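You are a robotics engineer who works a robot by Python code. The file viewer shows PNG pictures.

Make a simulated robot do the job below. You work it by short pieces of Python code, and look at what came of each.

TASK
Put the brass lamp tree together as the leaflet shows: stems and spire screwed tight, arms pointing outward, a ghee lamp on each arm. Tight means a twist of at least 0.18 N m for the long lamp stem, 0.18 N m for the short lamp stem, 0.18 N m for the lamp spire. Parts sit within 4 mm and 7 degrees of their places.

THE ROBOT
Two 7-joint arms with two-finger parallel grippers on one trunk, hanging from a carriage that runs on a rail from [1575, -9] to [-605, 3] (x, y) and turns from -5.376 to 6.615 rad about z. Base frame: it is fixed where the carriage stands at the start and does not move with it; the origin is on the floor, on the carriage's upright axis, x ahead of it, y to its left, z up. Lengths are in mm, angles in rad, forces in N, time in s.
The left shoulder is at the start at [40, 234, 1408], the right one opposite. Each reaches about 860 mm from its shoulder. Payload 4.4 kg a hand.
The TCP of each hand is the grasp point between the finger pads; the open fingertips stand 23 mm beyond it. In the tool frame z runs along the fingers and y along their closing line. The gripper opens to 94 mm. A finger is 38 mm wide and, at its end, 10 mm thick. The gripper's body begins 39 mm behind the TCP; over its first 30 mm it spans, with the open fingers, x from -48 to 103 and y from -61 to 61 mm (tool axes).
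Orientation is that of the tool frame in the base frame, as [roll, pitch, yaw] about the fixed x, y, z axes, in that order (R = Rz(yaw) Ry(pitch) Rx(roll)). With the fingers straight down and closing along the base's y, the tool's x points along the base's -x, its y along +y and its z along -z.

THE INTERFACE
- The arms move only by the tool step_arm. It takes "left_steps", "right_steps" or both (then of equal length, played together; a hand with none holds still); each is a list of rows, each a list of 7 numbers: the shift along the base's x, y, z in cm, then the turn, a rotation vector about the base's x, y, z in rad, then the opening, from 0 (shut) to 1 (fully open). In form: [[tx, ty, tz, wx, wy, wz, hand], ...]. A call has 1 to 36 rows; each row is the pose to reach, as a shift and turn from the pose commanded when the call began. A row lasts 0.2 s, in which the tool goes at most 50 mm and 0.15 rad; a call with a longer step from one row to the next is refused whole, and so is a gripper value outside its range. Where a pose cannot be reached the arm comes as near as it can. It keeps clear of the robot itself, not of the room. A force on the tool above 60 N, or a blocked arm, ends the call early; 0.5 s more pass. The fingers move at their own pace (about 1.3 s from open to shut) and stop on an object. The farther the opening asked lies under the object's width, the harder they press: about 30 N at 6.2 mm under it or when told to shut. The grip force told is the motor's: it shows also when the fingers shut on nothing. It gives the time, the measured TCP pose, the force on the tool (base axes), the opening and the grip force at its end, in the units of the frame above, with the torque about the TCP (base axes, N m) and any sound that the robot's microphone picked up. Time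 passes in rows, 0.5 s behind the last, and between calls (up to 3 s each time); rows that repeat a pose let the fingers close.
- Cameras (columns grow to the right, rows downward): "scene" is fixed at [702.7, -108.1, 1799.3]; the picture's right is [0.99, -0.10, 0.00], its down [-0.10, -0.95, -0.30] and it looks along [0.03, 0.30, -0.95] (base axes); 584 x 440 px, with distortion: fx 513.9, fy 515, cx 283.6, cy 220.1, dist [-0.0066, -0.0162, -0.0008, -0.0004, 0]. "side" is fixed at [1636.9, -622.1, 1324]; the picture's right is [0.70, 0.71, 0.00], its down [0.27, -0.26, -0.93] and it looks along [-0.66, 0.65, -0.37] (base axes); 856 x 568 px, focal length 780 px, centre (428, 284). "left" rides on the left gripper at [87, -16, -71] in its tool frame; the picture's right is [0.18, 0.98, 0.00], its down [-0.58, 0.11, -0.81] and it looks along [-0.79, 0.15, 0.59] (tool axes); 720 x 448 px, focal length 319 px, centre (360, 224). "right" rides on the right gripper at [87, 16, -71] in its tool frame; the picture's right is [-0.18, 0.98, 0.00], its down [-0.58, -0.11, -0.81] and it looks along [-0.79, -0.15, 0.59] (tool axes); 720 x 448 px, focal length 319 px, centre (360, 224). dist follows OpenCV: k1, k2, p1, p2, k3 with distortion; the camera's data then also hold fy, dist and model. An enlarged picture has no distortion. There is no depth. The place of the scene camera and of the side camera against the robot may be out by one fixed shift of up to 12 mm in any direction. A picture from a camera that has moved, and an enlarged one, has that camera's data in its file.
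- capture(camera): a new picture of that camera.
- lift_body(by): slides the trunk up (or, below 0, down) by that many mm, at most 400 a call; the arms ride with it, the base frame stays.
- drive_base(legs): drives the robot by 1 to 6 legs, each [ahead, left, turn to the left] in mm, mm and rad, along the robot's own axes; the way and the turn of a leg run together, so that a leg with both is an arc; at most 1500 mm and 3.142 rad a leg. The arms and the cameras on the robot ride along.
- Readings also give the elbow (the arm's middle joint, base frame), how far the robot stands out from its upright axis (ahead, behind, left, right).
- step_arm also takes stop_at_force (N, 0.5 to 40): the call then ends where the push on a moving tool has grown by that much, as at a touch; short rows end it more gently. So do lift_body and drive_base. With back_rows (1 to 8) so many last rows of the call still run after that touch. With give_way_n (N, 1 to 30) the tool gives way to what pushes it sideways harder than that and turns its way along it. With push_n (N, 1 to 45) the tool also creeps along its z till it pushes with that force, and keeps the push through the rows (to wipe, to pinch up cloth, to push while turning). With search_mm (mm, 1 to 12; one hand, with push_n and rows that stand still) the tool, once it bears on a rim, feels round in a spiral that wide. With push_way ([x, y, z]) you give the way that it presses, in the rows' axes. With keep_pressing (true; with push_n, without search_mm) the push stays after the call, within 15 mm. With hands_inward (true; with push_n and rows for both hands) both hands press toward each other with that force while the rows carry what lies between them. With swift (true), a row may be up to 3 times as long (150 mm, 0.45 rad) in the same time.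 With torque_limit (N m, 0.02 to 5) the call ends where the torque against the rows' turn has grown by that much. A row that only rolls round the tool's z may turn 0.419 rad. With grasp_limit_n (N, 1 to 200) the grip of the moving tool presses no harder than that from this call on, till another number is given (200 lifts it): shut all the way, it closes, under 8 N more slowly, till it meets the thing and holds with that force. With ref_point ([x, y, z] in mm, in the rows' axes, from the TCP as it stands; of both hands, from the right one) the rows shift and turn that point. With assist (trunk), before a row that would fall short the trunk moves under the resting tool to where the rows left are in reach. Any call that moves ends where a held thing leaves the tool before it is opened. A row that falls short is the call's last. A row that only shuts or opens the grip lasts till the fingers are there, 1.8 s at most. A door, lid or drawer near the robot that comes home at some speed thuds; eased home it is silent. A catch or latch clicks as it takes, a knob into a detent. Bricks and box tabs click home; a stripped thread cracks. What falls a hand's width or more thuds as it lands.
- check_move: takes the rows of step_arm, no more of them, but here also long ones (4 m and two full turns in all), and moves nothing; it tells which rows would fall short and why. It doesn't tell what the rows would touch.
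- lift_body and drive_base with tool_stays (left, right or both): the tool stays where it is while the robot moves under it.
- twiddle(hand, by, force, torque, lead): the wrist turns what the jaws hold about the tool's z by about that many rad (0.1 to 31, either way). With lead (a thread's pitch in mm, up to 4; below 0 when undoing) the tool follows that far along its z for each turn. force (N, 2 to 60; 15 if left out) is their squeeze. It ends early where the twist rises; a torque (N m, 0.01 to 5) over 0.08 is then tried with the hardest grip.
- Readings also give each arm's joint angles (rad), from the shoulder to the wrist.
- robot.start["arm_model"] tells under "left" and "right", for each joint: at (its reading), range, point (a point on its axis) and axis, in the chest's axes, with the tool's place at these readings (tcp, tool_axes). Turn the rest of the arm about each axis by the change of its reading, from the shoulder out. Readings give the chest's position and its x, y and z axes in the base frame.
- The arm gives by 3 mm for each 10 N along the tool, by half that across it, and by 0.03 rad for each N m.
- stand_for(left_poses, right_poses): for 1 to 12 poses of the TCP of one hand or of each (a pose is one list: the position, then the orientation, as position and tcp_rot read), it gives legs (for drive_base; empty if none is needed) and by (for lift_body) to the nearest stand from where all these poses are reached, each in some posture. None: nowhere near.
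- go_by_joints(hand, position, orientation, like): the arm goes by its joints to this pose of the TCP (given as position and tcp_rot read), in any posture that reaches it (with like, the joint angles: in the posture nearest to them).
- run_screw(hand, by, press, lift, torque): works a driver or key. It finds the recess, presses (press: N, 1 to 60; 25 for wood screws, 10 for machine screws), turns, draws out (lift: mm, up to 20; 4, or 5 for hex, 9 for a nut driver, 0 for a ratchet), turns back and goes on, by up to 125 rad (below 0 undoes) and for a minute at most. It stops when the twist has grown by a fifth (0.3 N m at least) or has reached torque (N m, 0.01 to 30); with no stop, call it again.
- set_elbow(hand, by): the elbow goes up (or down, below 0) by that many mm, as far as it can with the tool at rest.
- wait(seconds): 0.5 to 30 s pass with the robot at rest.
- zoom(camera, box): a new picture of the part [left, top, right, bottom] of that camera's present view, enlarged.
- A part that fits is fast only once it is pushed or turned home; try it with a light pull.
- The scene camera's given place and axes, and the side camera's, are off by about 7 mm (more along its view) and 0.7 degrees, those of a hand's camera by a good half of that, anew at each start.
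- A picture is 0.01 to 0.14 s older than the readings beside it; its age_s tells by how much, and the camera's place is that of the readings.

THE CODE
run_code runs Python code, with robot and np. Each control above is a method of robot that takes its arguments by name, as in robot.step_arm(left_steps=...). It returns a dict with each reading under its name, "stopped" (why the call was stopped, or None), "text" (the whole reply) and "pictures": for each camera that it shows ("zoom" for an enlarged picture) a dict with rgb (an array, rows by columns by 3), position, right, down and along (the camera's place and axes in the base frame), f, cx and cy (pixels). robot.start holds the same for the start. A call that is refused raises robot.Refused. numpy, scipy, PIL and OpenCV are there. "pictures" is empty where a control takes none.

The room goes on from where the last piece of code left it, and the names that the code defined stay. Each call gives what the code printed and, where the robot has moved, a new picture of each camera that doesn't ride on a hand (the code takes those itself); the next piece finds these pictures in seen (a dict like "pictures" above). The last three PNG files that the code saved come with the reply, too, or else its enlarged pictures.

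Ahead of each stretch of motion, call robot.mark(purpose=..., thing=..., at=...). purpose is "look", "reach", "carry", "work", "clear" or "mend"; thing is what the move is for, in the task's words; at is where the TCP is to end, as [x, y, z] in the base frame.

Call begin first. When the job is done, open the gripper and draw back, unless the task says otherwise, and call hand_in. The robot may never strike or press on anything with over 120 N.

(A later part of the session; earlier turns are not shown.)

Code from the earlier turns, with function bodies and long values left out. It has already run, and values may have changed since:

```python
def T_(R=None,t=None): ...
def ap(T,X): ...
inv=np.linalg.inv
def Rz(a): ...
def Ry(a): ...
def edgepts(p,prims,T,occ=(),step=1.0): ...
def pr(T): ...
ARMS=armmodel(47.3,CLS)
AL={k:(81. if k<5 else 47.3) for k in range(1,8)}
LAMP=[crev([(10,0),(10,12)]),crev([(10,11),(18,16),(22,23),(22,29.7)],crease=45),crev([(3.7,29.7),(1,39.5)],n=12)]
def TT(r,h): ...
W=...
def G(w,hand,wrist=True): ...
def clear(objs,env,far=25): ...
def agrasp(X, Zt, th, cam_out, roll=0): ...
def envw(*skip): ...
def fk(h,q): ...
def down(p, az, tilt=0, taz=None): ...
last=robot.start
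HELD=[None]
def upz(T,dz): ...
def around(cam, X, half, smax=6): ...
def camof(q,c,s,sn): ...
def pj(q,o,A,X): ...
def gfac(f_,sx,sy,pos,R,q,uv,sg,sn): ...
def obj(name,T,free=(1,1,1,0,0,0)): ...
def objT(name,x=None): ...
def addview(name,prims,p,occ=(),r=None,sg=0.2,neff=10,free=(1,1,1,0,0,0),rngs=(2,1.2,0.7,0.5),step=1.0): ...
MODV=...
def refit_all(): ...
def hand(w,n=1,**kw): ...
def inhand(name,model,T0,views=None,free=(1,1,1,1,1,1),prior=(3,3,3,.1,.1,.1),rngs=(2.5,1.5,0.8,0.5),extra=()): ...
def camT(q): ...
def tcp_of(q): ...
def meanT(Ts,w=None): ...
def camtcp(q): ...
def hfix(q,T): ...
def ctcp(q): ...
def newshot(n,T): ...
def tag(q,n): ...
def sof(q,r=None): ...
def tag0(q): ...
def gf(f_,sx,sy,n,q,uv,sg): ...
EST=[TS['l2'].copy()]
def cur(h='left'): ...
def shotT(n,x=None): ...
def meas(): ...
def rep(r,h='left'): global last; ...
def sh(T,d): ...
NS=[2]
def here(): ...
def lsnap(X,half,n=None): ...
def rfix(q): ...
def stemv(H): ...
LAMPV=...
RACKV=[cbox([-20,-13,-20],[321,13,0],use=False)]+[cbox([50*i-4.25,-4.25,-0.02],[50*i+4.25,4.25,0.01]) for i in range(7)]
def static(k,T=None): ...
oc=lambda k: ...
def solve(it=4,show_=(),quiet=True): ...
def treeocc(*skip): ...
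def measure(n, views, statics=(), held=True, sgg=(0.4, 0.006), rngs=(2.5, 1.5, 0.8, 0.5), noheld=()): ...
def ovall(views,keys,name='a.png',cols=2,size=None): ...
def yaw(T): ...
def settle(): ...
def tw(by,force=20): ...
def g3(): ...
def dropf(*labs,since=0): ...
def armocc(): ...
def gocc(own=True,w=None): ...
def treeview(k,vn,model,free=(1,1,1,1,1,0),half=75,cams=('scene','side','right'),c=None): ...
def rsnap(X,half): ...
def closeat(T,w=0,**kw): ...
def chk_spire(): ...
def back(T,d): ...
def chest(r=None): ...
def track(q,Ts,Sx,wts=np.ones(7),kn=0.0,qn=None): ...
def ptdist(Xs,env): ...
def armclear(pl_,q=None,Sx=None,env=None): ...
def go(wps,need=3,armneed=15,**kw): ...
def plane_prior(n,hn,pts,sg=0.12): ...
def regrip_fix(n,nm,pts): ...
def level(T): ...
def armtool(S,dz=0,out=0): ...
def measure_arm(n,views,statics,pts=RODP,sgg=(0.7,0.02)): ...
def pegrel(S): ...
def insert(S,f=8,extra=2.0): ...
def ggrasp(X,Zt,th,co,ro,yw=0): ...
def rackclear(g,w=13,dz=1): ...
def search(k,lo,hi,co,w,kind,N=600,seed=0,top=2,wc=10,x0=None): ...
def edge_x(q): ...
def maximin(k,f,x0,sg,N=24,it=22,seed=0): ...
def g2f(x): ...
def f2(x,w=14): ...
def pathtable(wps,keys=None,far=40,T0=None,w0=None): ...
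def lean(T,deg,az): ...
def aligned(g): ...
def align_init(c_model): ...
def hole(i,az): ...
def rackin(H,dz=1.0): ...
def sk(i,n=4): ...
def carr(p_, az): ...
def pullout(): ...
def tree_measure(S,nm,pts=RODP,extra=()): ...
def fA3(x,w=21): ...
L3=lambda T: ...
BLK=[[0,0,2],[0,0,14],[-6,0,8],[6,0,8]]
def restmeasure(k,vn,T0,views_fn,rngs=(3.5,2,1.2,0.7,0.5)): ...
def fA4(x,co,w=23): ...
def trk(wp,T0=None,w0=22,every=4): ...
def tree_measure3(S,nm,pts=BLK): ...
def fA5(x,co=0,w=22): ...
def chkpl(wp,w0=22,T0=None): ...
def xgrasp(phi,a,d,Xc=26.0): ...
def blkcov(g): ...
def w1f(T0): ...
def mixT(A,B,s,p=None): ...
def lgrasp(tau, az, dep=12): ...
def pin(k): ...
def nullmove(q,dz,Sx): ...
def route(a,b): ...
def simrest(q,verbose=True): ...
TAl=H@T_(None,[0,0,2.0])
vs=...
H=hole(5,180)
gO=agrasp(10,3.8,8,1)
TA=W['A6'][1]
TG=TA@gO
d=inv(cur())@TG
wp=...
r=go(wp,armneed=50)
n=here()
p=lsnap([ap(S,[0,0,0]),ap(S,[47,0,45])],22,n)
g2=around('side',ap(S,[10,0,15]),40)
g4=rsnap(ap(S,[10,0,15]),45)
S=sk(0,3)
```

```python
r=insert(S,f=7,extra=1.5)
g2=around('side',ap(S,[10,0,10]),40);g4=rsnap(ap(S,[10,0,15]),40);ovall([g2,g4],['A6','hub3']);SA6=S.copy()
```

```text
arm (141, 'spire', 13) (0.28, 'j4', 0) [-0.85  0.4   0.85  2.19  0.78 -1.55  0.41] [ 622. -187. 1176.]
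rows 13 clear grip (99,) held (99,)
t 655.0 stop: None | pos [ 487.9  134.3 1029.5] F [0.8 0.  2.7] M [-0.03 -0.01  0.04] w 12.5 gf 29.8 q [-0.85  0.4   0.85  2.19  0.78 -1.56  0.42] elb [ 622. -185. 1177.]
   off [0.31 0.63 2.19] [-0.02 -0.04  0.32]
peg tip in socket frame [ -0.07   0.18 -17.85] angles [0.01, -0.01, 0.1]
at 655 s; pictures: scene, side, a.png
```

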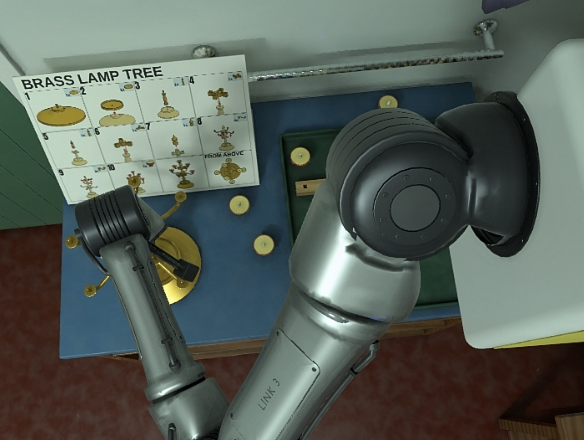

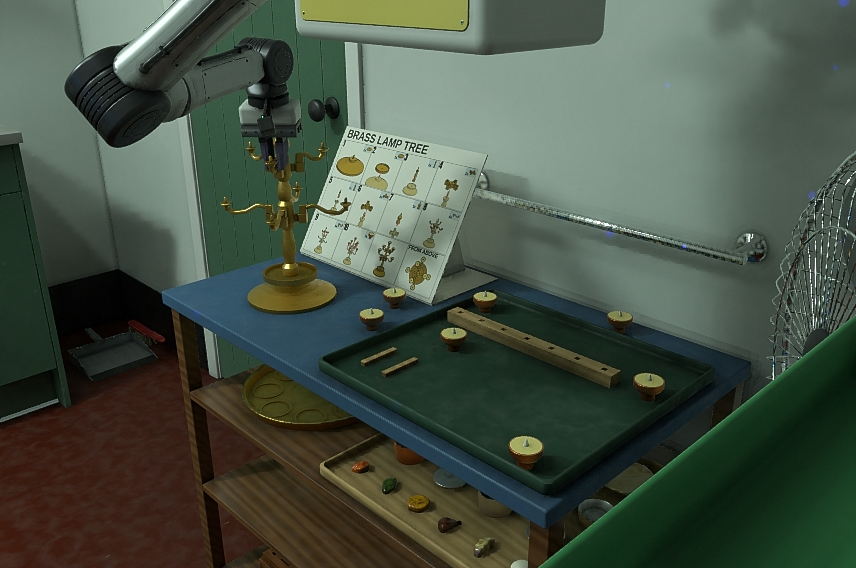

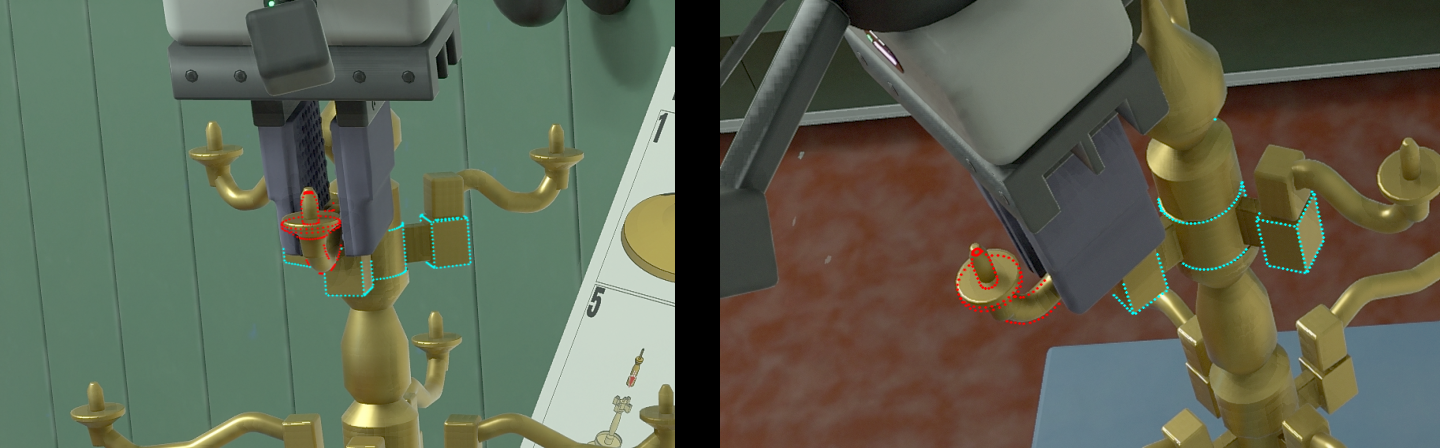

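```python
W['A6']=(ARMS,SA6@T_(Ry(0.02),[0,0,0.4]))
env=envw('L3');TL=W['L3'][1];print(pr(TL),list(MODV))
for tau in(30,33,36,40):
    T=T_(None,TL[:3,3])@lgrasp(tau,270,12);Tq=T_(None,pin('A4'))@lgrasp(tau,313,12)
    print(tau,'pick',clear([(G(58,'left'),T),(G(58,'left'),back(T,40)),(G(58,'left'),upz(T,12))],{k:env[k] for k in('rail','wall')},far=40),clear([(G(58,'left'),T)],{k:env[k] for k in('rim','rack','tray','table')},far=40),
      'tree',clear([(G(56,'left'),Tq),(G(44,'left'),upz(Tq,16))],{k:v for k,v in env.items() if k!='A4'},far=40),clear([(G(56,'left'),Tq),(G(44,'left'),Tq)],{'A4':W['A4']},far=40))
sv=HELD[0];HELD[0]=None;T0=cur();TG=T_(None,TL[:3,3])@lgrasp(35,270,12)
def wL3(T0): return [(back(T0,26),22,12),(sh(back(T0,46),[6,-4,0]),26,20),(down([570,160,1045],305,8),35,35),(down([720,260,915],290,14),50,48),(down([900,350,835],275,30),58,48),(back(TG,72),58,40),(back(TG,42),58,16)]
pathtable(wL3(T0),w0=22);pl=trk(wL3(T0),every=3);HELD[0]=sv
```

```text
([992.47, 477.04, 739.3], [0.0, -0.0, 0.0]) ['dish', 'long', 'short', 'spire', 'hub4', 'hub3', 'L1', 'L2', 'L3', 'L4', 'L5', 'L6', 'L7', 'A1', 'A2', 'A3', 'A4', 'A5', 'A6', 'A7', 'rack']
30 pick (20.3, 'rail', 12) (6.3, 'table', 0) tree (9.8, 'A6', 8) (11.6, 'A4', 0)
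33 pick (28.6, 'rail', 8) (5.8, 'table', 3) tree (12.7, 'A6', 8) (11.6, 'A4', 0)
36 pick (35.1, 'rail', 8) (5.3, 'table', 0) tree (15.7, 'A6', 8) (11.6, 'A4', 0)
40 pick (39.2, 'rail', 8) (4.8, 'table', 3) tree (19.9, 'A6', 8) (11.6, 'A4', 0)
22 {'A6': (4.5, 0, 0), 'hub3': (6.7, 3, 0), 'spire': (8.4, 0, 0), 'L3': (16.5, 0, 21), 'short': (17.3, 0, 0), 'rim': (17.8, 3, 21)}
0 [ 488.  133. 1032.] [-0.85  0.4   0.86  2.19  0.78 -1.56  0.42] elb [ 621. -187. 1176.] wr [ 502.  117. 1192.]
3 [ 499.  129. 1065.] [-0.88  0.41  0.92  2.29  0.83 -1.63  0.45] elb [ 618. -194. 1186.] wr [ 512.  112. 1226.]
6 [ 577.  166. 1036.] [-0.8   0.39  0.64  2.39  0.64 -1.63  0.53] elb [ 630. -177. 1160.] wr [ 591.  146. 1197.]
9 [673. 229. 956.] [-0.61  0.33  0.21  2.27  0.28 -1.5   0.53] elb [ 665. -129. 1107.] wr [ 687.  198. 1114.]
12 [781. 290. 888.] [-0.44  0.2  -0.11  2.05 -0.02 -1.29  0.51] elb [ 723.  -80. 1067.] wr [ 793.  238. 1041.]
15 [897. 351. 840.] [-0.27  0.04 -0.32  1.74 -0.3  -1.02  0.54] elb [ 789.  -28. 1044.] wr [904. 272. 981.]
18 [983. 423. 831.] [-0.07 -0.09 -0.39  1.46 -0.43 -0.9   0.58] elb [ 845.   45. 1040.] wr [984. 332. 964.]
21 [992. 447. 809.] [ 0.01 -0.11 -0.38  1.3  -0.45 -0.82  0.62] elb [ 855.   75. 1043.] wr [992. 354. 942.]
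21 [992. 447. 809.] [ 0.01 -0.11 -0.38  1.3  -0.45 -0.82  0.62] elb [ 855.   75. 1043.] wr [992. 354. 942.]
((126, 'A6', 0), (0.12, 'j4', 6), array([ 0.01, -0.11, -0.38,  1.3 , -0.45, -0.82,  0.62]), array([ 855.,   75., 1043.]))
every row is in reach
at 658 s; pictures: scene, side
```

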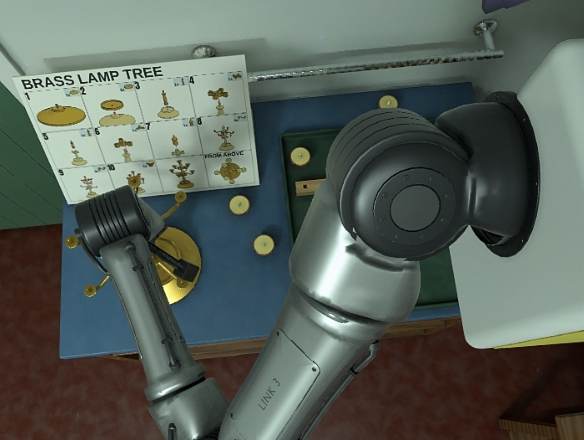

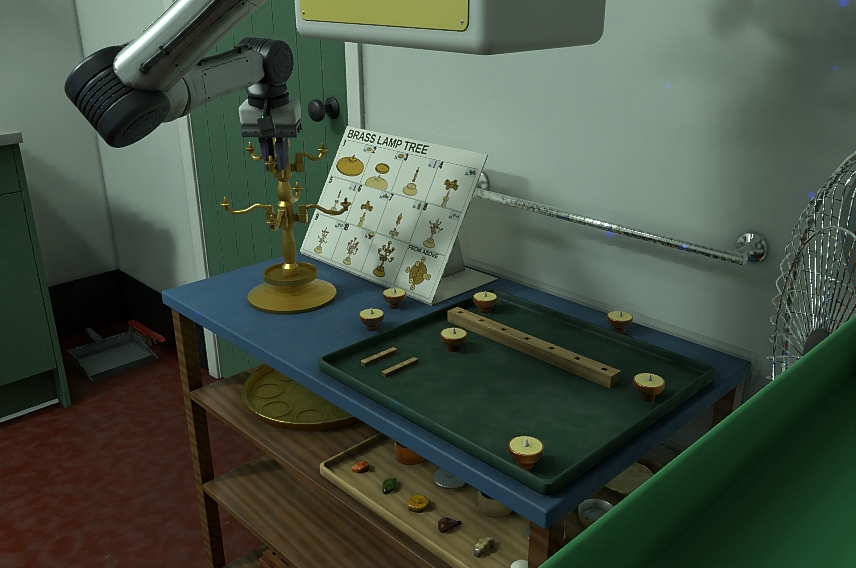

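```python
robot.mark(purpose='clear',thing='third short arm in the three-socket hub',at=L3(back(cur(),46)))
hand(22);HELD[0]=None
TG=T_(None,TL[:3,3])@lgrasp(35,270,11)
robot.mark(purpose='reach',thing='first ghee lamp',at=L3(TG))
r=go(wL3(cur()),armneed=50);settle()
n=here();p=lsnap([ap(TL,[0,0,20])],32,n);g2=around('side',ap(TL,[0,0,20]),45)
measure(n,[p,g2],[('L3','L3_',LAMPV)],held=False);ovall([p,g2],['L3'],'b.png')
TL=W['L3'][1];TG=T_(None,TL[:3,3])@lgrasp(35,270,11);print('target in tool',pr(inv(cur())@TG))
```

```text
t 659.2 stop: None | pos [ 487.1  133.5 1028.1] F [-0.6  0.1 -0.7] M [-0.01  0.01 -0.05] w 22.1 gf 0.0 q [-0.84  0.4   0.85  2.18  0.78 -1.55  0.42] elb [ 621. -187. 1178.]
arm (126, 'A6', 0) (0.12, 'j4', 6) [ 0.01 -0.11 -0.38  1.3  -0.45 -0.82  0.62] [ 854.   74. 1043.]
rows 22 clear grip (4.5, 'A6', 0, 0) held (99,)
t 664.5 stop: None | pos [992.3 447.3 807.6] F [-0.4 -0.1  0. ] M [0.03 0.01 0.  ] w 58.4 gf 0.1 q [ 0.01 -0.13 -0.36  1.3  -0.45 -0.82  0.6 ] elb [ 858.   74. 1044.]
   off [-0.26  0.65 -1.51] [-0.18 -0.07  0.05]
t 665.5 stop: None | pos [992.3 447.4 807.6] F [ 0.4 -0.2 -0.5] M [-0.01 -0.05  0.02] w 58.4 gf 0.1 q [ 0.01 -0.13 -0.36  1.3  -0.45 -0.82  0.6 ] elb [ 858.   74. 1044.]
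bad [('L3_side', 6.5)]
left [-1.51  4.76 -4.53] [-0.03 -0.35  0.03] sd [0.07 0.1  0.09] [0.03 0.03 0.02]
oL3_ ([992.31, 477.14, 739.59], [0.0, -0.0, 0.0]) [0.12 0.15 0.15]
l65 [ 0.56 -0.04  0.13] [0.18 0.38 0.19]
tcp ([992.89, 446.5, 809.01], [-179.94, 34.89, -89.94])
target in tool ([-0.44, 0.6, 40.89], [-0.03, -0.11, 0.05])
at 666 s; pictures: scene, side, b.png
```

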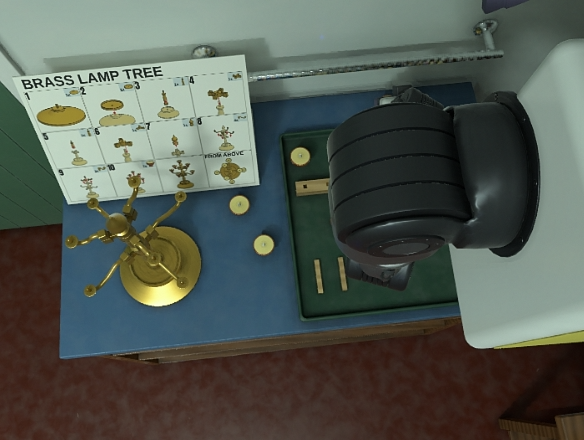

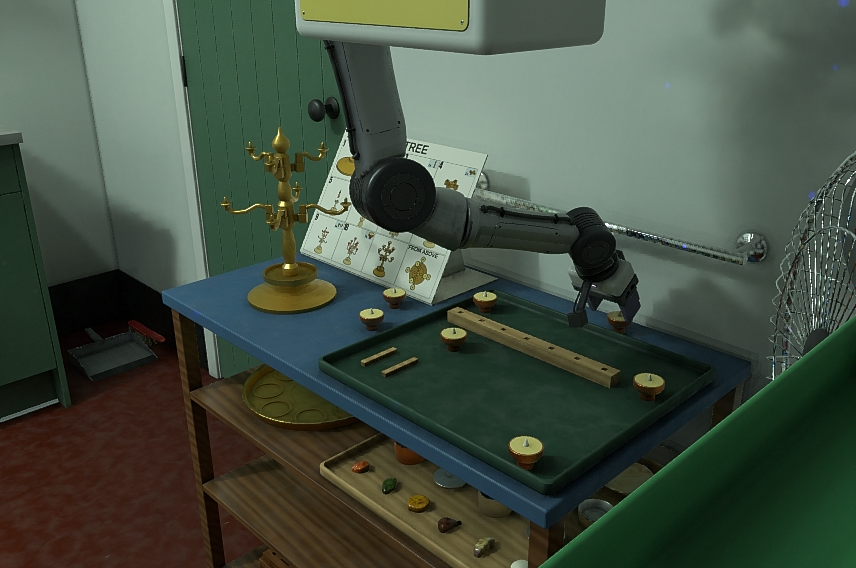

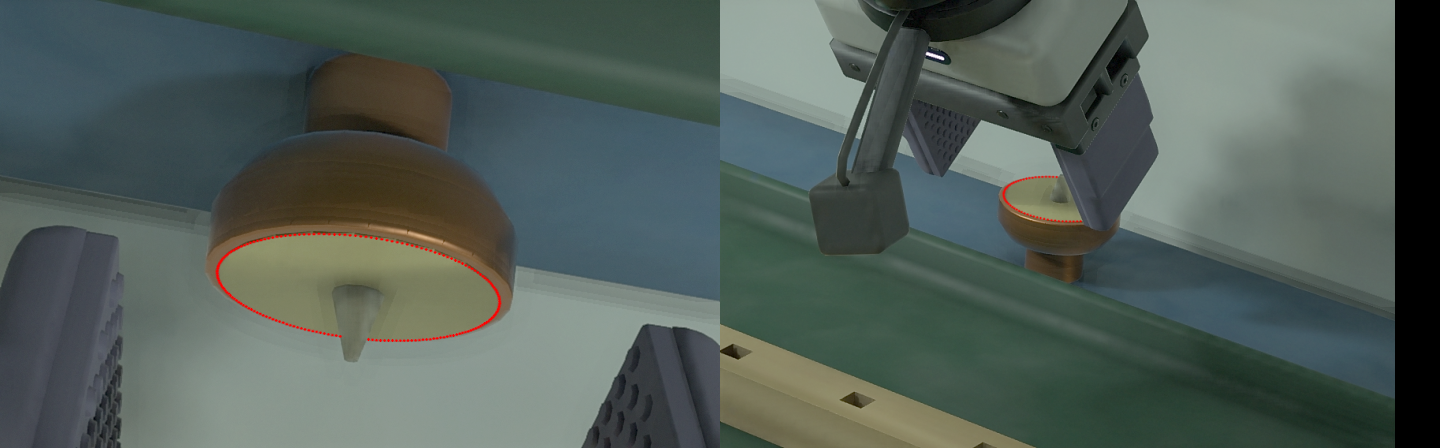

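```python
SOCK={'A1':(1,4),'A2':(2,4),'A3':(0,4),'A4':(3,4),'A7':(2,3),'A5':(1,3),'A6':(0,3)}
VS={}
for k in SOCK:
    c=ap(W[k][1],[AL[int(k[1])]/2,0,10]);VS[k]=treeview(k,k+'F',MODV[k],free=(1,1,1,1,1,1),half=58 if int(k[1])<5 else 42,c=c)
solve(4)
for k in SOCK:
    W[k]=(W[k][0],objT(k+'F'));print(k,pr(inv(sk(*SOCK[k]))@W[k][1]),'pin',pin(k).round(1))
ovall([VS['A1'][2],VS['A2'][1],VS['A3'][1],VS['A4'][2],VS['A6'][2],VS['A7'][0]],list(SOCK))
```

```text
hidden right
bad [('A1Fside', 3.7), ('A1Fright', 8.1), ('A2Fscene', 3.2), ('A2Fside', 4.3), ('A2Fright', 3.4), ('A3Fscene', 3.6), ('A3Fside', 6.4), ('A3Fright', 4.6), ('A4Fscene', 4.9), ('A4Fside', 5.1), ('A4Fright', 5.3), ('A7Fscene', 4.2), ('A7Fside', 4.0), ('A5Fscene', 4.9), ('A5Fside', 4.6), ('A5Fright', 5.7), ('A6Fscene', 5.9), ('A6Fside', 4.2), ('A6Fright', 5.5)]
left [-1.51  4.77 -4.54] [-0.03 -0.35  0.03] sd [0.07 0.1  0.09] [0.03 0.03 0.02]
A1 ([-0.12, 0.01, 0.72], [-0.16, 1.5, 0.32]) pin [381.1 248.6 928.2]
A2 ([-0.03, 0.49, 0.91], [0.94, 1.64, 0.12]) pin [376.3  89.8 928.2]
A3 ([0.17, 0.06, 0.46], [-1.68, 1.15, -0.02]) pin [540.1 244.2 928.5]
A4 ([-0.0, 0.11, 0.23], [0.46, 0.99, 0.25]) pin [535.2  85.1 928.5]
A7 ([-0.18, 0.52, 1.04], [0.8, 1.4, -0.37]) pin [ 381.4  150.6 1022.7]
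A5 ([0.04, 0.49, 0.54], [0.01, 0.72, -0.1]) pin [ 482.9  241.  1022.7]
A6 ([-0.13, 0.15, 0.5], [1.03, 0.64, 0.61]) pin [ 510.6  107.9 1022.7]
at 666 s; pictures: a.png
```

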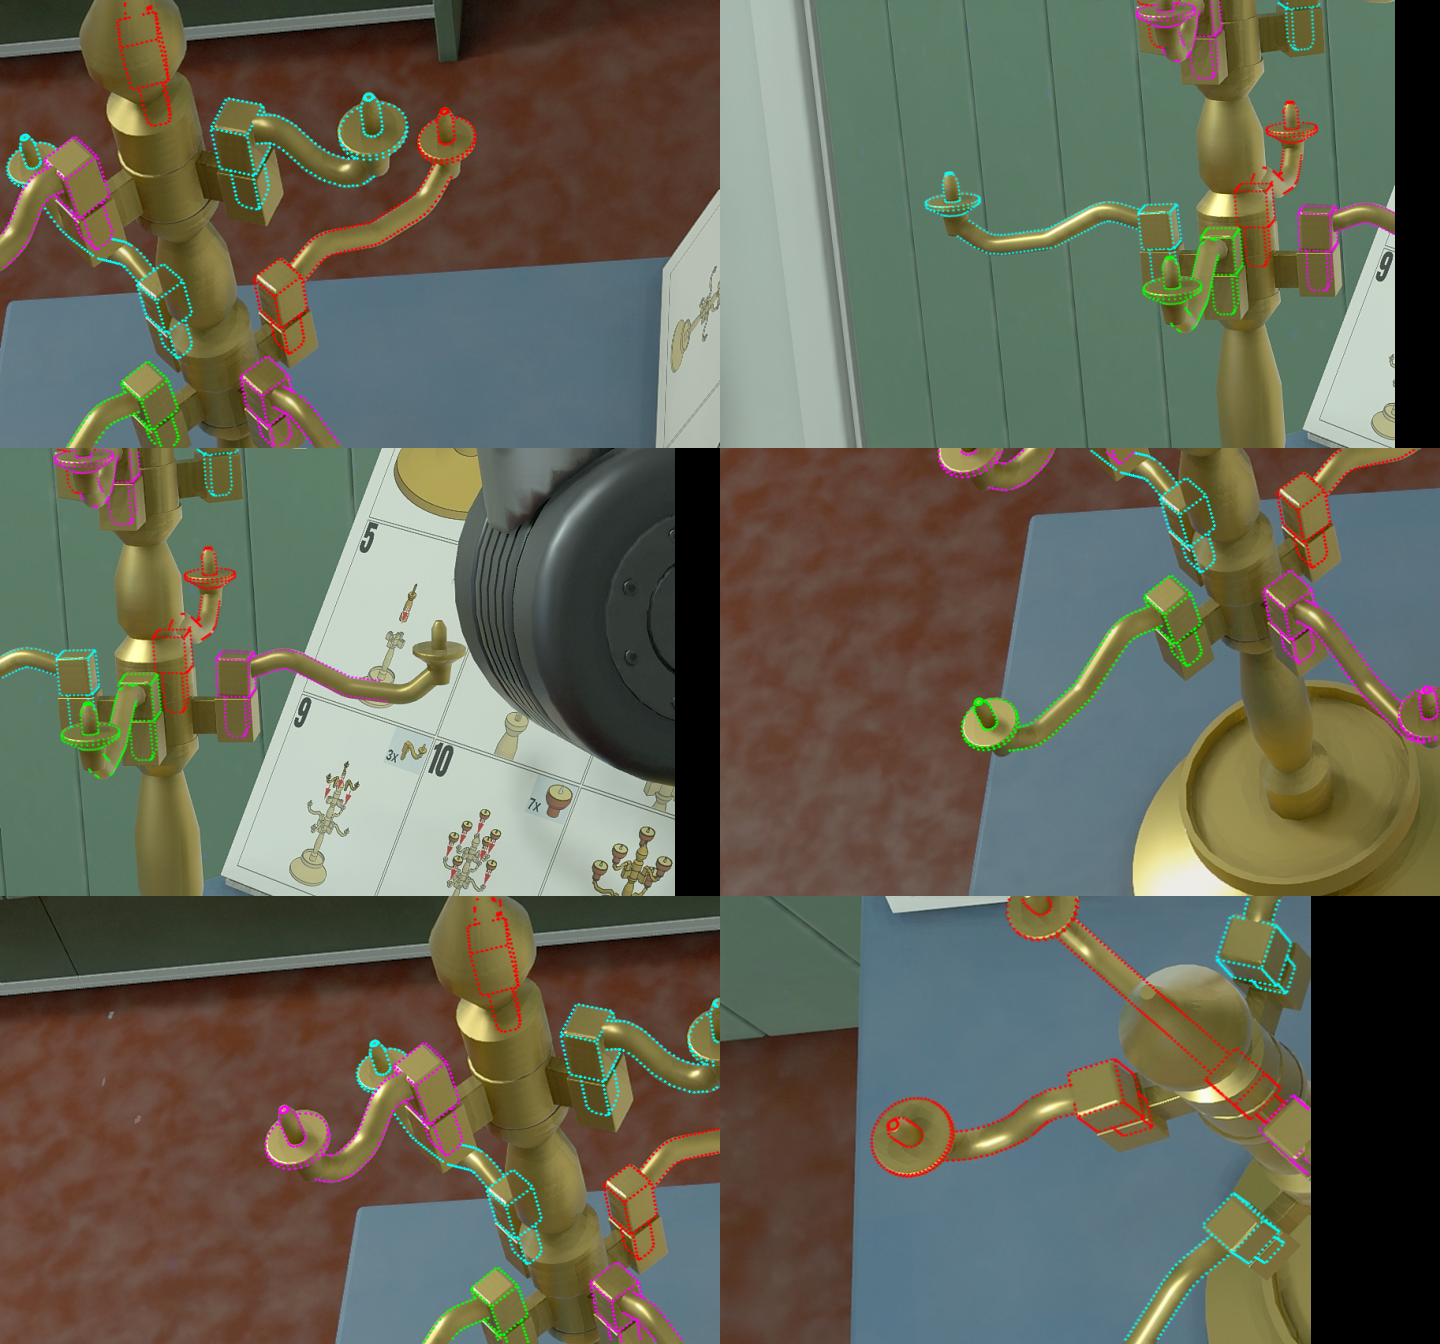

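```python
EST[0]=shotT(n)
def lamp_in(L,TG,vn,wopen=58):
    r=go([(back(TG,22),wopen,9),(TG,wopen,6)],need=3,sm=1,stop_at_force=4)
    TL=W[L][1];n=here();p=lsnap([ap(TL,[0,0,20])],32,n)
    measure(n,[p],[(L,vn,LAMPV)],held=False);TL=W[L][1];c=ap(inv(cur())@TL,[0,0,26.3]);print('bowl in tool',c);ovall([p],[L],'b.png');return r,c
def lamp_close(L,c,f=15):
    if abs(c[1])>0.8: closeat(cur()@T_(None,[0,c[1],0]),grasp_limit_n=f)
    else: hand(0,grasp_limit_n=f)
    g=inv(cur())@W[L][1];cc=ap(g,[0,0,26.3]);g[1,3]-=cc[1];HELD[0]=(L,g);W[L]=(W[L][0],cur()@g)
r,c=lamp_in('L3',TG,'L3_')
if not r['stopped'] and abs(c[1])<3: lamp_close('L3',c)
n=here();p=lsnap([ap(TL,[0,0,20])],32,n);g2=around('side',ap(TL,[0,0,20]),45);ovall([p,g2],['L3'])
```

```text
arm (113, 'rail', 7) (0.26, 'j2', 7) [ 0.11 -0.14 -0.34  1.07 -0.49 -0.69  0.66] [ 866.  111. 1049.]
rows 7 clear grip (6.6, 'table', 3, 6) held (99,)
t 667.8 stop: None | pos [992.6 471.7 776. ] F [ 0.   0.3 -0.6] M [ 0.05  0.   -0.03] w 58.4 gf 0.1 q [ 0.11 -0.14 -0.34  1.06 -0.49 -0.69  0.66] elb [ 867.  110. 1051.]
   off [ 0.55  0.36 -0.36] [-0.19 -0.03  0.05]
bad []
left [-1.51  4.77 -4.53] [-0.03 -0.35  0.03] sd [0.07 0.1  0.09] [0.03 0.03 0.02]
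oL3_ ([992.32, 477.16, 739.58], [0.0, -0.0, -0.0]) [0.11 0.14 0.14]
l66 [0.01 0.2  0.14] [0.22 0.41 0.15]
tcp ([992.48, 470.56, 775.76], [-179.99, 34.94, -89.98])
bowl in tool [ 0.25  0.16 11.88]
t 668.9 stop: None | pos [992.7 471.7 776. ] F [ 0.  -0.4  1.1] M [0.01 0.01 0.  ] w 42.2 gf 13.9 q [ 0.11 -0.14 -0.34  1.06 -0.49 -0.69  0.66] elb [ 867.  110. 1051.]
at 669 s; pictures: scene, side, b.png, a.png
```

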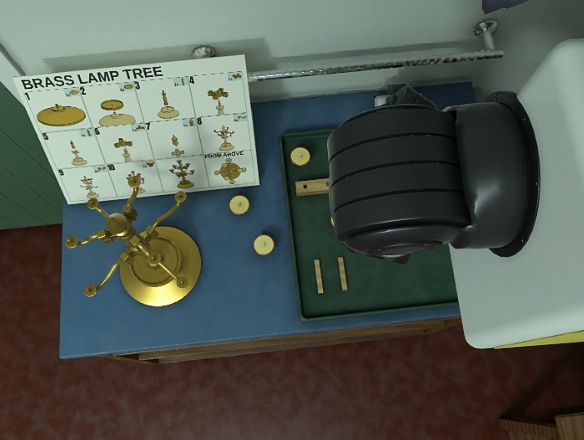

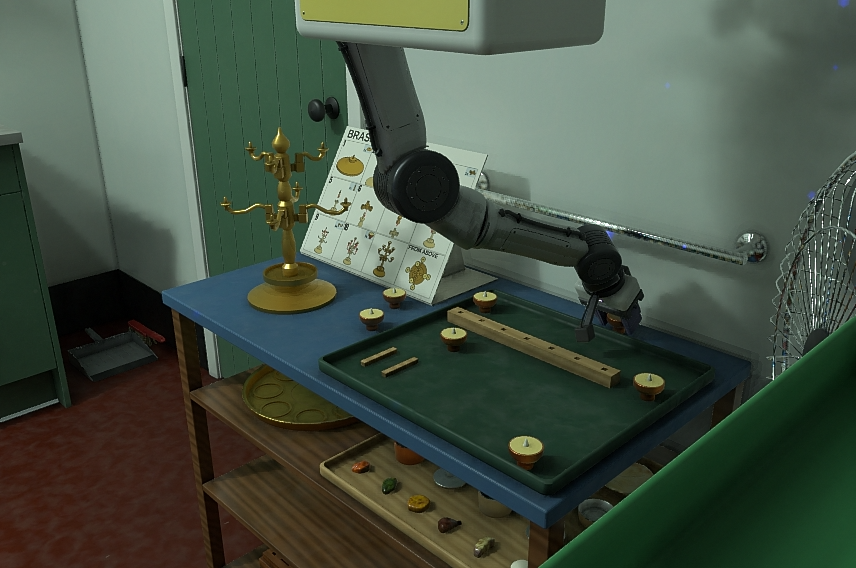

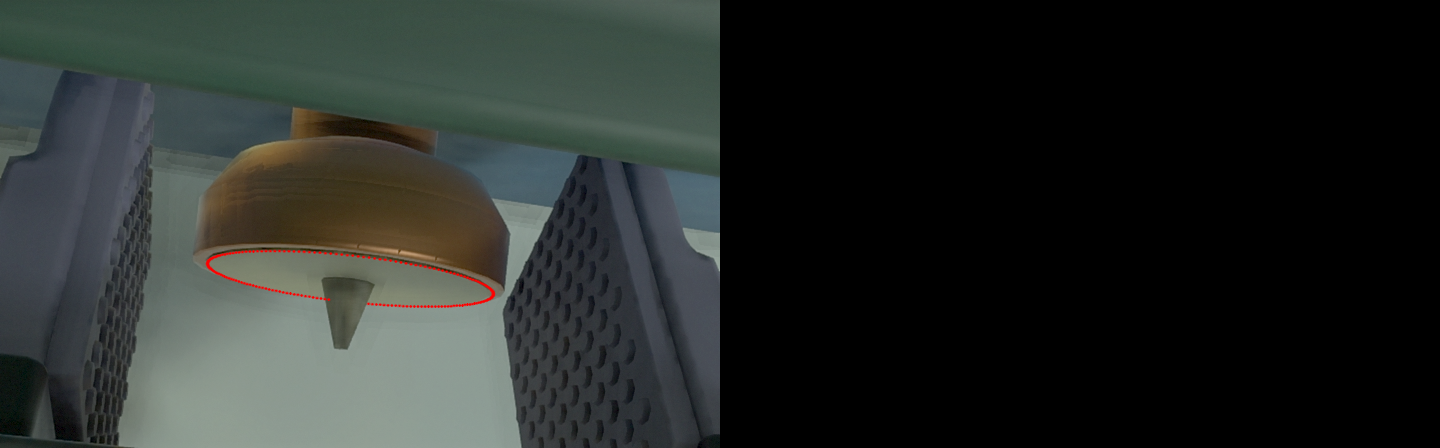

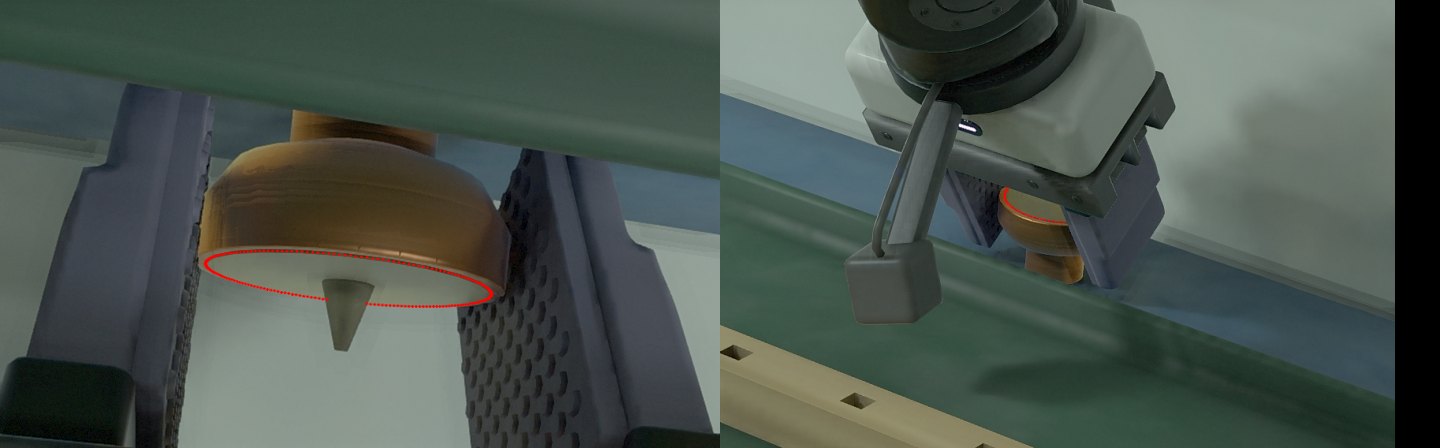

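```python
def pinT(k): return W[k][1]@T_(None,[AL[int(k[1])],0,20])
def lampat(Tp,az,dz=0):
    # tool pose for the held lamp on frame Tp (z along the pin), camera toward azimuth az
    gi=inv(HELD[0][1]);T=Tp@gi;v=T[:3,1];a=np.degrees(np.arctan2(v[1],v[0]))+90
    return Tp@T_(Rz(np.radians(az-a)),[0,0,dz])@gi
def lcarr(p_,az): return lampat(T_(None,p_),az)
def lamprel(k):
    D=inv(pinT(k))@W[HELD[0][0]][1];z=D[:3,2];print('lamp foot in pin frame',D[:3,3],'tilt',np.degrees([z[0],z[1]]));return D
def radial(k,out): 
    return W[k][1][:3,0]*out
print(pr(lampat(W['L3'][1],270)),pr(cur()))
A='A4';T0=cur();TP=pinT(A)
wp=[(sh(T0,[0,-4,14]),0,7),(sh(T0,[0,-28,48]),0,18),(lcarr([900,380,810],275),0,40),(lcarr([740,230,880],295),0,45),(lcarr([615,90,950],311),0,42),(sh(lampat(TP,313,26),radial(A,22)),0,22),(lampat(TP,313,20),0,9),(lampat(TP,313,15.5),0,4)]
pathtable(wp);pl=trk(wp,w0=0,every=3)
```

```text
([992.48, 470.56, 775.76], [-179.99, 34.94, -90.0]) ([992.48, 470.56, 775.76], [-179.99, 34.94, -89.98])
26 {'table': (1.9, 0, 0), 'A4': (4.5, 0, 25), 'rim': (14.7, 1, 0), 'rack': (17.2, 10, 1), 'tray': (21.2, 1, 0), 'A6': (23.3, 6, 24)}
0 [992. 470. 778.] [ 0.11 -0.14 -0.34  1.08 -0.49 -0.7   0.66] elb [ 866.  110. 1049.] wr [992. 377. 910.]
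3 [992. 457. 803.] [ 0.04 -0.13 -0.35  1.24 -0.45 -0.79  0.6 ] elb [ 861.   85. 1045.] wr [992. 364. 936.]
6 [943. 405. 836.] [-0.15 -0.05 -0.34  1.57 -0.4  -0.91  0.55] elb [ 826.   18. 1039.] wr [947. 313. 969.]
9 [850. 325. 869.] [-0.4   0.06 -0.23  1.9  -0.36 -0.97  0.59] elb [ 778.  -75. 1057.] wr [ 868.  235. 1001.]
12 [758. 238. 910.] [-0.68  0.12 -0.05  2.17 -0.31 -0.97  0.69] elb [ 746. -165. 1105.] wr [ 794.  152. 1043.]
15 [677. 150. 954.] [-0.97  0.15  0.16  2.33 -0.21 -0.91  0.8 ] elb [ 726. -241. 1179.] wr [ 728.   73. 1086.]
18 [603.  80. 987.] [-1.17  0.1   0.43  2.37  0.02 -0.77  0.77] elb [ 735. -285. 1242.] wr [ 665.   10. 1119.]
21 [552.  68. 989.] [-1.13  0.05  0.62  2.29  0.29 -0.73  0.53] elb [ 748. -280. 1230.] wr [ 616.   -2. 1120.]
24 [540.  79. 981.] [-1.01 -0.02  0.71  2.25  0.39 -0.8   0.33] elb [ 773. -259. 1192.] wr [ 604.    9. 1112.]
25 [540.  79. 980.] [-0.98 -0.04  0.72  2.25  0.41 -0.81  0.29] elb [ 782. -255. 1186.] wr [ 604.    9. 1111.]
((114, 'rail', 0), (-0.02, 'j1', 19), array([-0.98, -0.04,  0.72,  2.25,  0.41, -0.81,  0.29]), array([ 782., -255., 1186.]))
every row is in reach
at 669 s; pictures: scene, side
```

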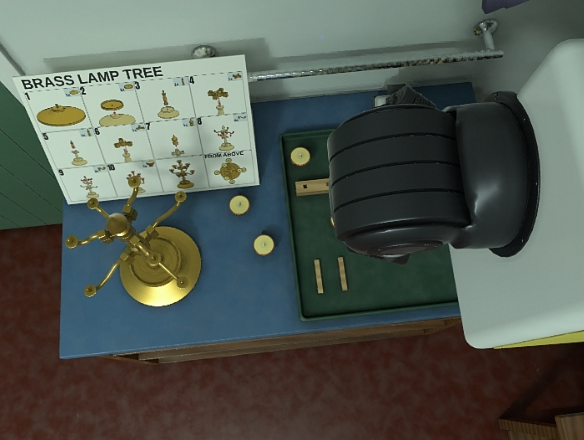

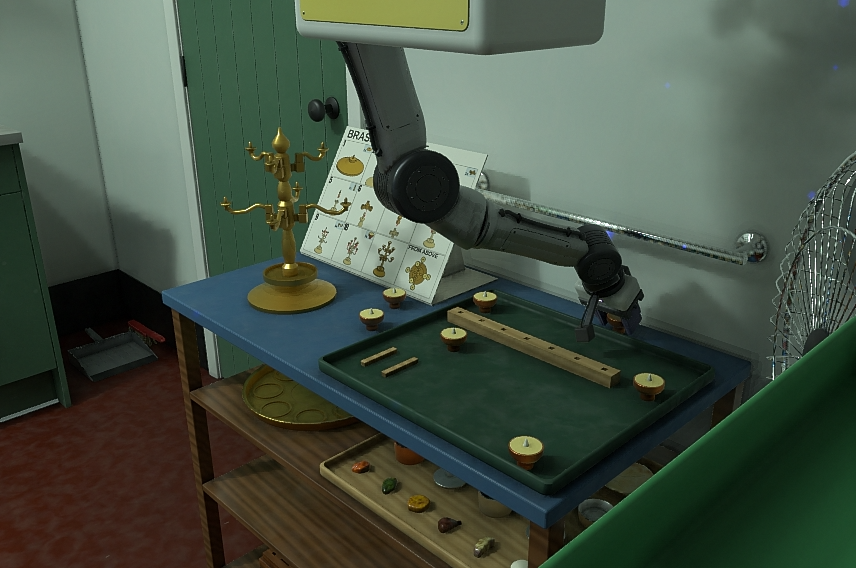

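```python
for az in(313,325):
    wp=[(sh(T0,[0,-4,14]),0,7),(sh(T0,[0,-28,48]),0,18),(lcarr([890,385,810],280),0,42),(lcarr([715,265,865],310),0,45),(lcarr([605,150,935],az+8),0,42),(sh(lampat(TP,az,26),[24,10,0]),0,24),(lampat(TP,az,20),0,9),(lampat(TP,az,15.5),0,4)]
    pathtable(wp);pl=trk(wp,w0=0,every=30)
    print(clear([(G(56,'left'),lampat(TP,az,0))],envw('L3','A4'),far=30))
```

```text
26 {'table': (1.9, 0, 0), 'A4': (4.5, 0, 25), 'rim': (14.7, 1, 0), 'rack': (17.3, 10, 1), 'tray': (21.2, 1, 0), 'A6': (22.2, 1, 22)}
0 [992. 470. 777.] [ 0.11 -0.14 -0.34  1.08 -0.49 -0.7   0.66] elb [ 866.  110. 1049.] wr [992. 377. 910.]
25 [540.  79. 980.] [-1.01 -0.02  0.7   2.25  0.39 -0.79  0.34] elb [ 772. -259. 1192.] wr [ 604.    9. 1111.]
((114, 'rail', 0), (0.04, 'j1', 20), array([-1.01, -0.02,  0.7 ,  2.25,  0.39, -0.79,  0.34]), array([ 772., -259., 1192.]))
every row is in reach
(16.7, 'A6', 8)
26 {'table': (1.9, 0, 0), 'A4': (4.5, 0, 25), 'rim': (14.7, 1, 0), 'rack': (17.3, 10, 1), 'tray': (21.2, 1, 0), 'A6': (22.2, 1, 22)}
0 [992. 470. 777.] [ 0.11 -0.14 -0.34  1.08 -0.49 -0.7   0.66] elb [ 866.  110. 1049.] wr [992. 377. 910.]
25 [541.  80. 980.] [-0.96 -0.04  0.68  2.28  0.19 -0.9   0.61] elb [ 782. -250. 1179.] wr [ 618.   25. 1111.]
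((114, 'rail', 0), (0.12, 'j1', 20), array([-0.96, -0.04,  0.68,  2.28,  0.19, -0.9 ,  0.61]), array([ 782., -250., 1179.]))
every row is in reach
(16.5, 'A6', 8)
at 669 s; pictures: scene, side
```

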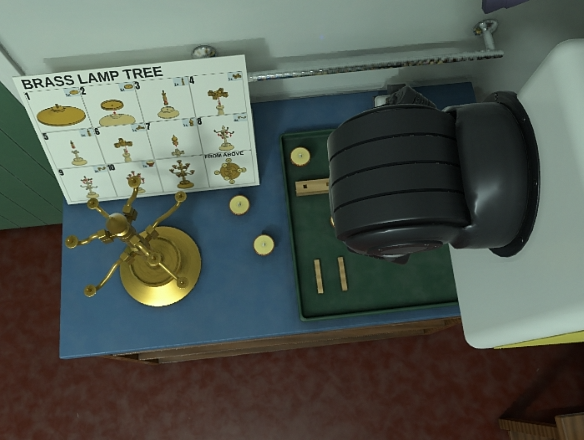

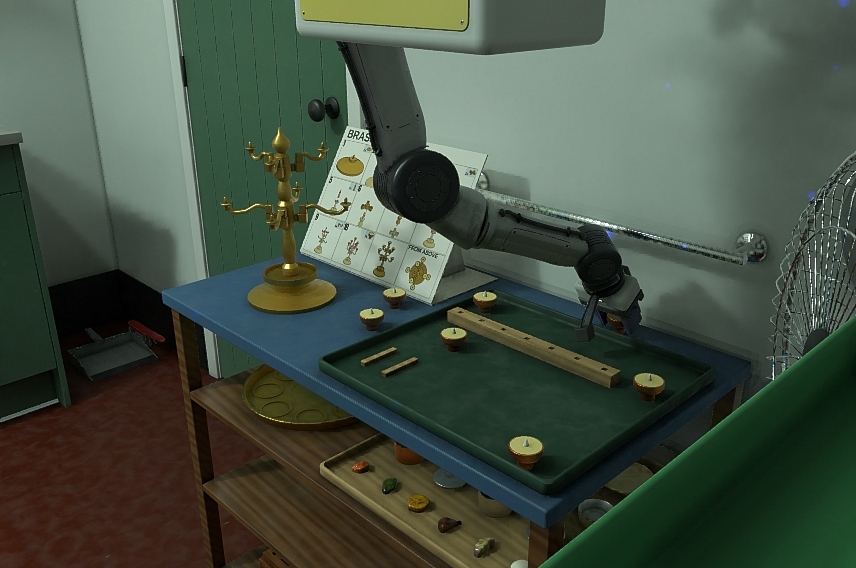

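```python
AZ=325
robot.mark(purpose='carry',thing='first ghee lamp onto a lower arm',at=L3(lampat(TP,AZ,0)))
r=go(wp,armneed=50);settle()
LAMPF=list(LAMPV)+[LAMP[0],LAMP[2]]
n=here();c=ap(TP,[0,0,22]);p=lsnap([ap(TP,[0,0,-8]),ap(TP,[0,0,52])],22,n);g2=around('side',c,42);g4=rsnap(c,42)
MODV['L3']=LAMPF;ovall([p,g2,g4],['L3',A]);lamprel(A)
```

```text
arm (114, 'rail', 0) (0.12, 'j1', 20) [-0.96 -0.04  0.68  2.28  0.19 -0.9   0.61] [ 782. -250. 1179.]
rows 26 clear grip (7.5, 'table', 3, 0) held (4.5, 'A4', 0, 25)
t 674.6 stop: None | pos [541.6  81.6 979.3] F [-0.1  0.  -0.4] M [ 0.   -0.02 -0.02] w 42.2 gf 13.6 q [-1.01  0.02  0.64  2.28  0.15 -0.89  0.71] elb [ 761. -256. 1192.]
   off [ 0.81  0.58 -0.27] [-0.11 -0.01  0.01]
t 675.6 stop: None | pos [541.4  81.7 979.5] F [ 0.   0.2 -0.3] M [-0.05  0.02  0.01] w 42.2 gf 13.5 q [-1.01  0.02  0.63  2.28  0.15 -0.89  0.72] elb [ 761. -256. 1192.]
lamp foot in pin frame [ 0.06  0.28 15.42] tilt [-0.03  0.02]
at 676 s; pictures: scene, side, a.png
```

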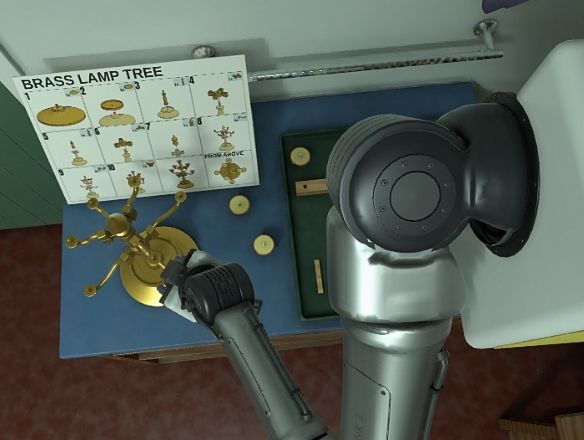

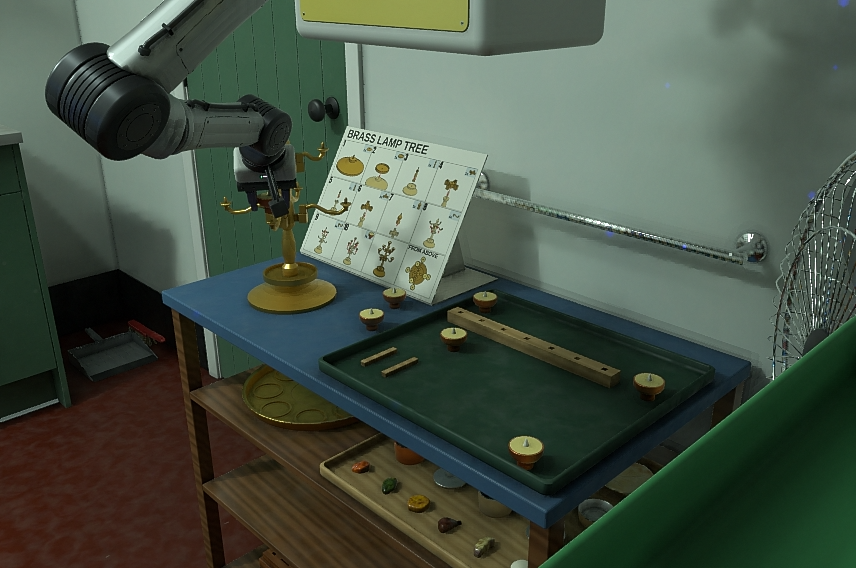

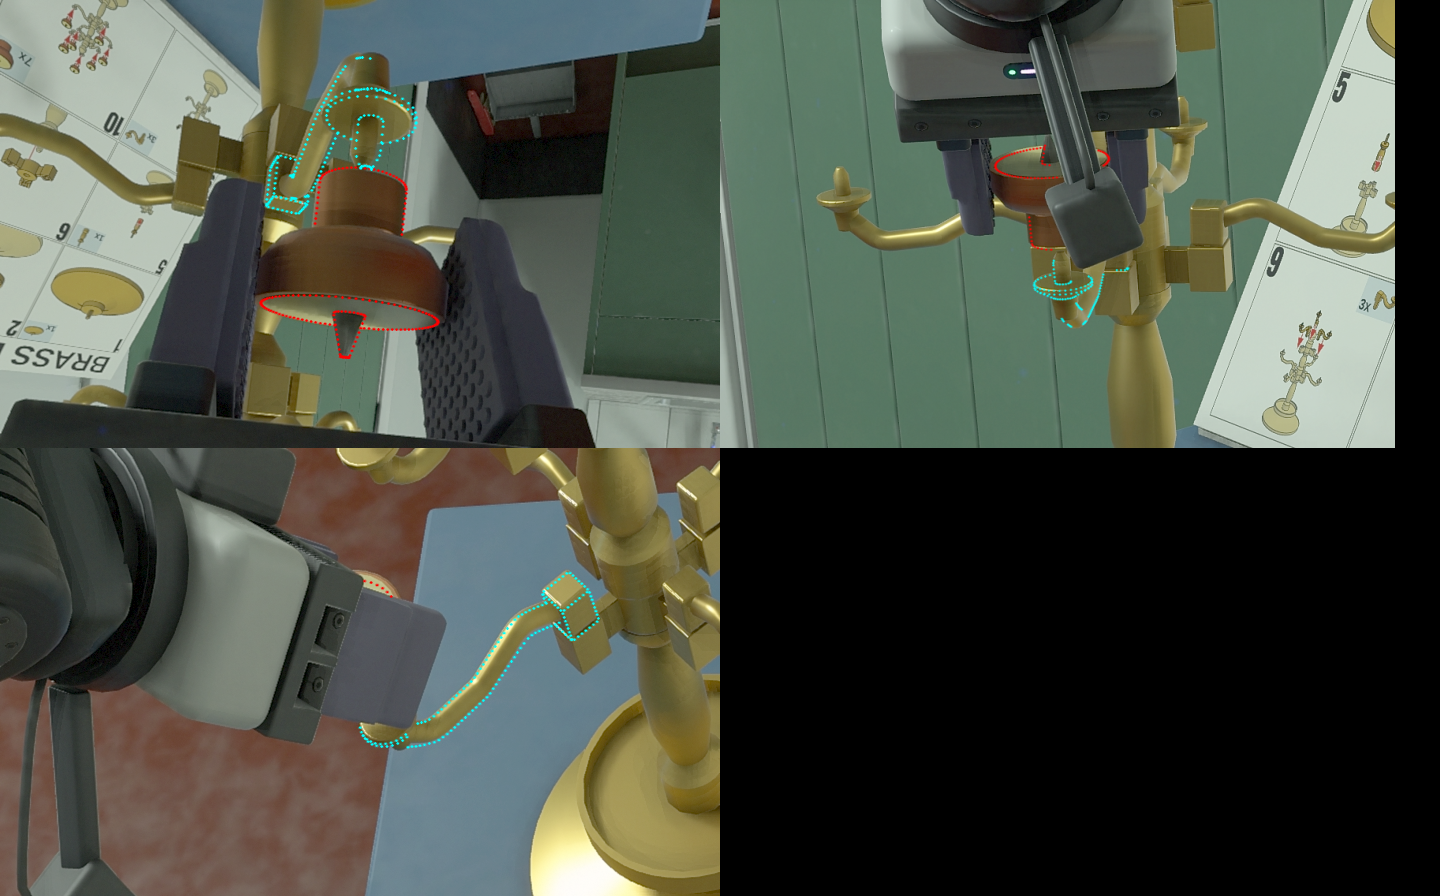

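```python
def lamp_measure(A,views=None,noheld=('right',)):
    TP=pinT(A);L=HELD[0][0];MODV[L]=LAMPF
    if views is None:
        n=here();c=ap(TP,[0,0,22]);views=[lsnap([ap(TP,[0,0,-8]),ap(TP,[0,0,52])],20,n),around('side',c,42),rsnap(c,42)]
    else: n=views[0]['shot'] if 'shot' in views[0] else 'l%d'%NS[0]
    nh=[q['cam'] for q in views if len(edgepts(q,LAMPF,W[L][1],gocc(q['cam']=='left')+treeocc(L))[0])<70]
    measure(n,views,[(A,A+'F',MODV[A])],sgg=(0.5,0.012),noheld=tuple(nh))
    ovall(views,[L,A]);return lamprel(A)
D=lamp_measure(A,[p,g2,g4])
```

```text
bad [('A4Fleft', 3.3)]
left [-1.51  4.79 -4.53] [-0.04 -0.35  0.03] sd [0.07 0.1  0.09] [0.03 0.03 0.02]
oL3l68 ([534.6, 84.49, 944.43], [0.76, -0.22, 54.99]) [0.5  0.33 0.21]
oA4F ([479.56, 144.47, 909.97], [0.78, 1.1, -46.61]) [0.19 0.18 0.22]
l68 [-0.53 -0.72  0.37] [0.34 0.25 0.19]
tcp ([540.84, 80.05, 980.32], [-179.28, 35.76, -34.57])
in hand ([14.76, 0.31, 33.6], [144.99, -0.28, -89.78])
lamp foot in pin frame [-0.28 -0.72 16.02] tilt [-0.31  0.71]
at 676 s; pictures: a.png
```

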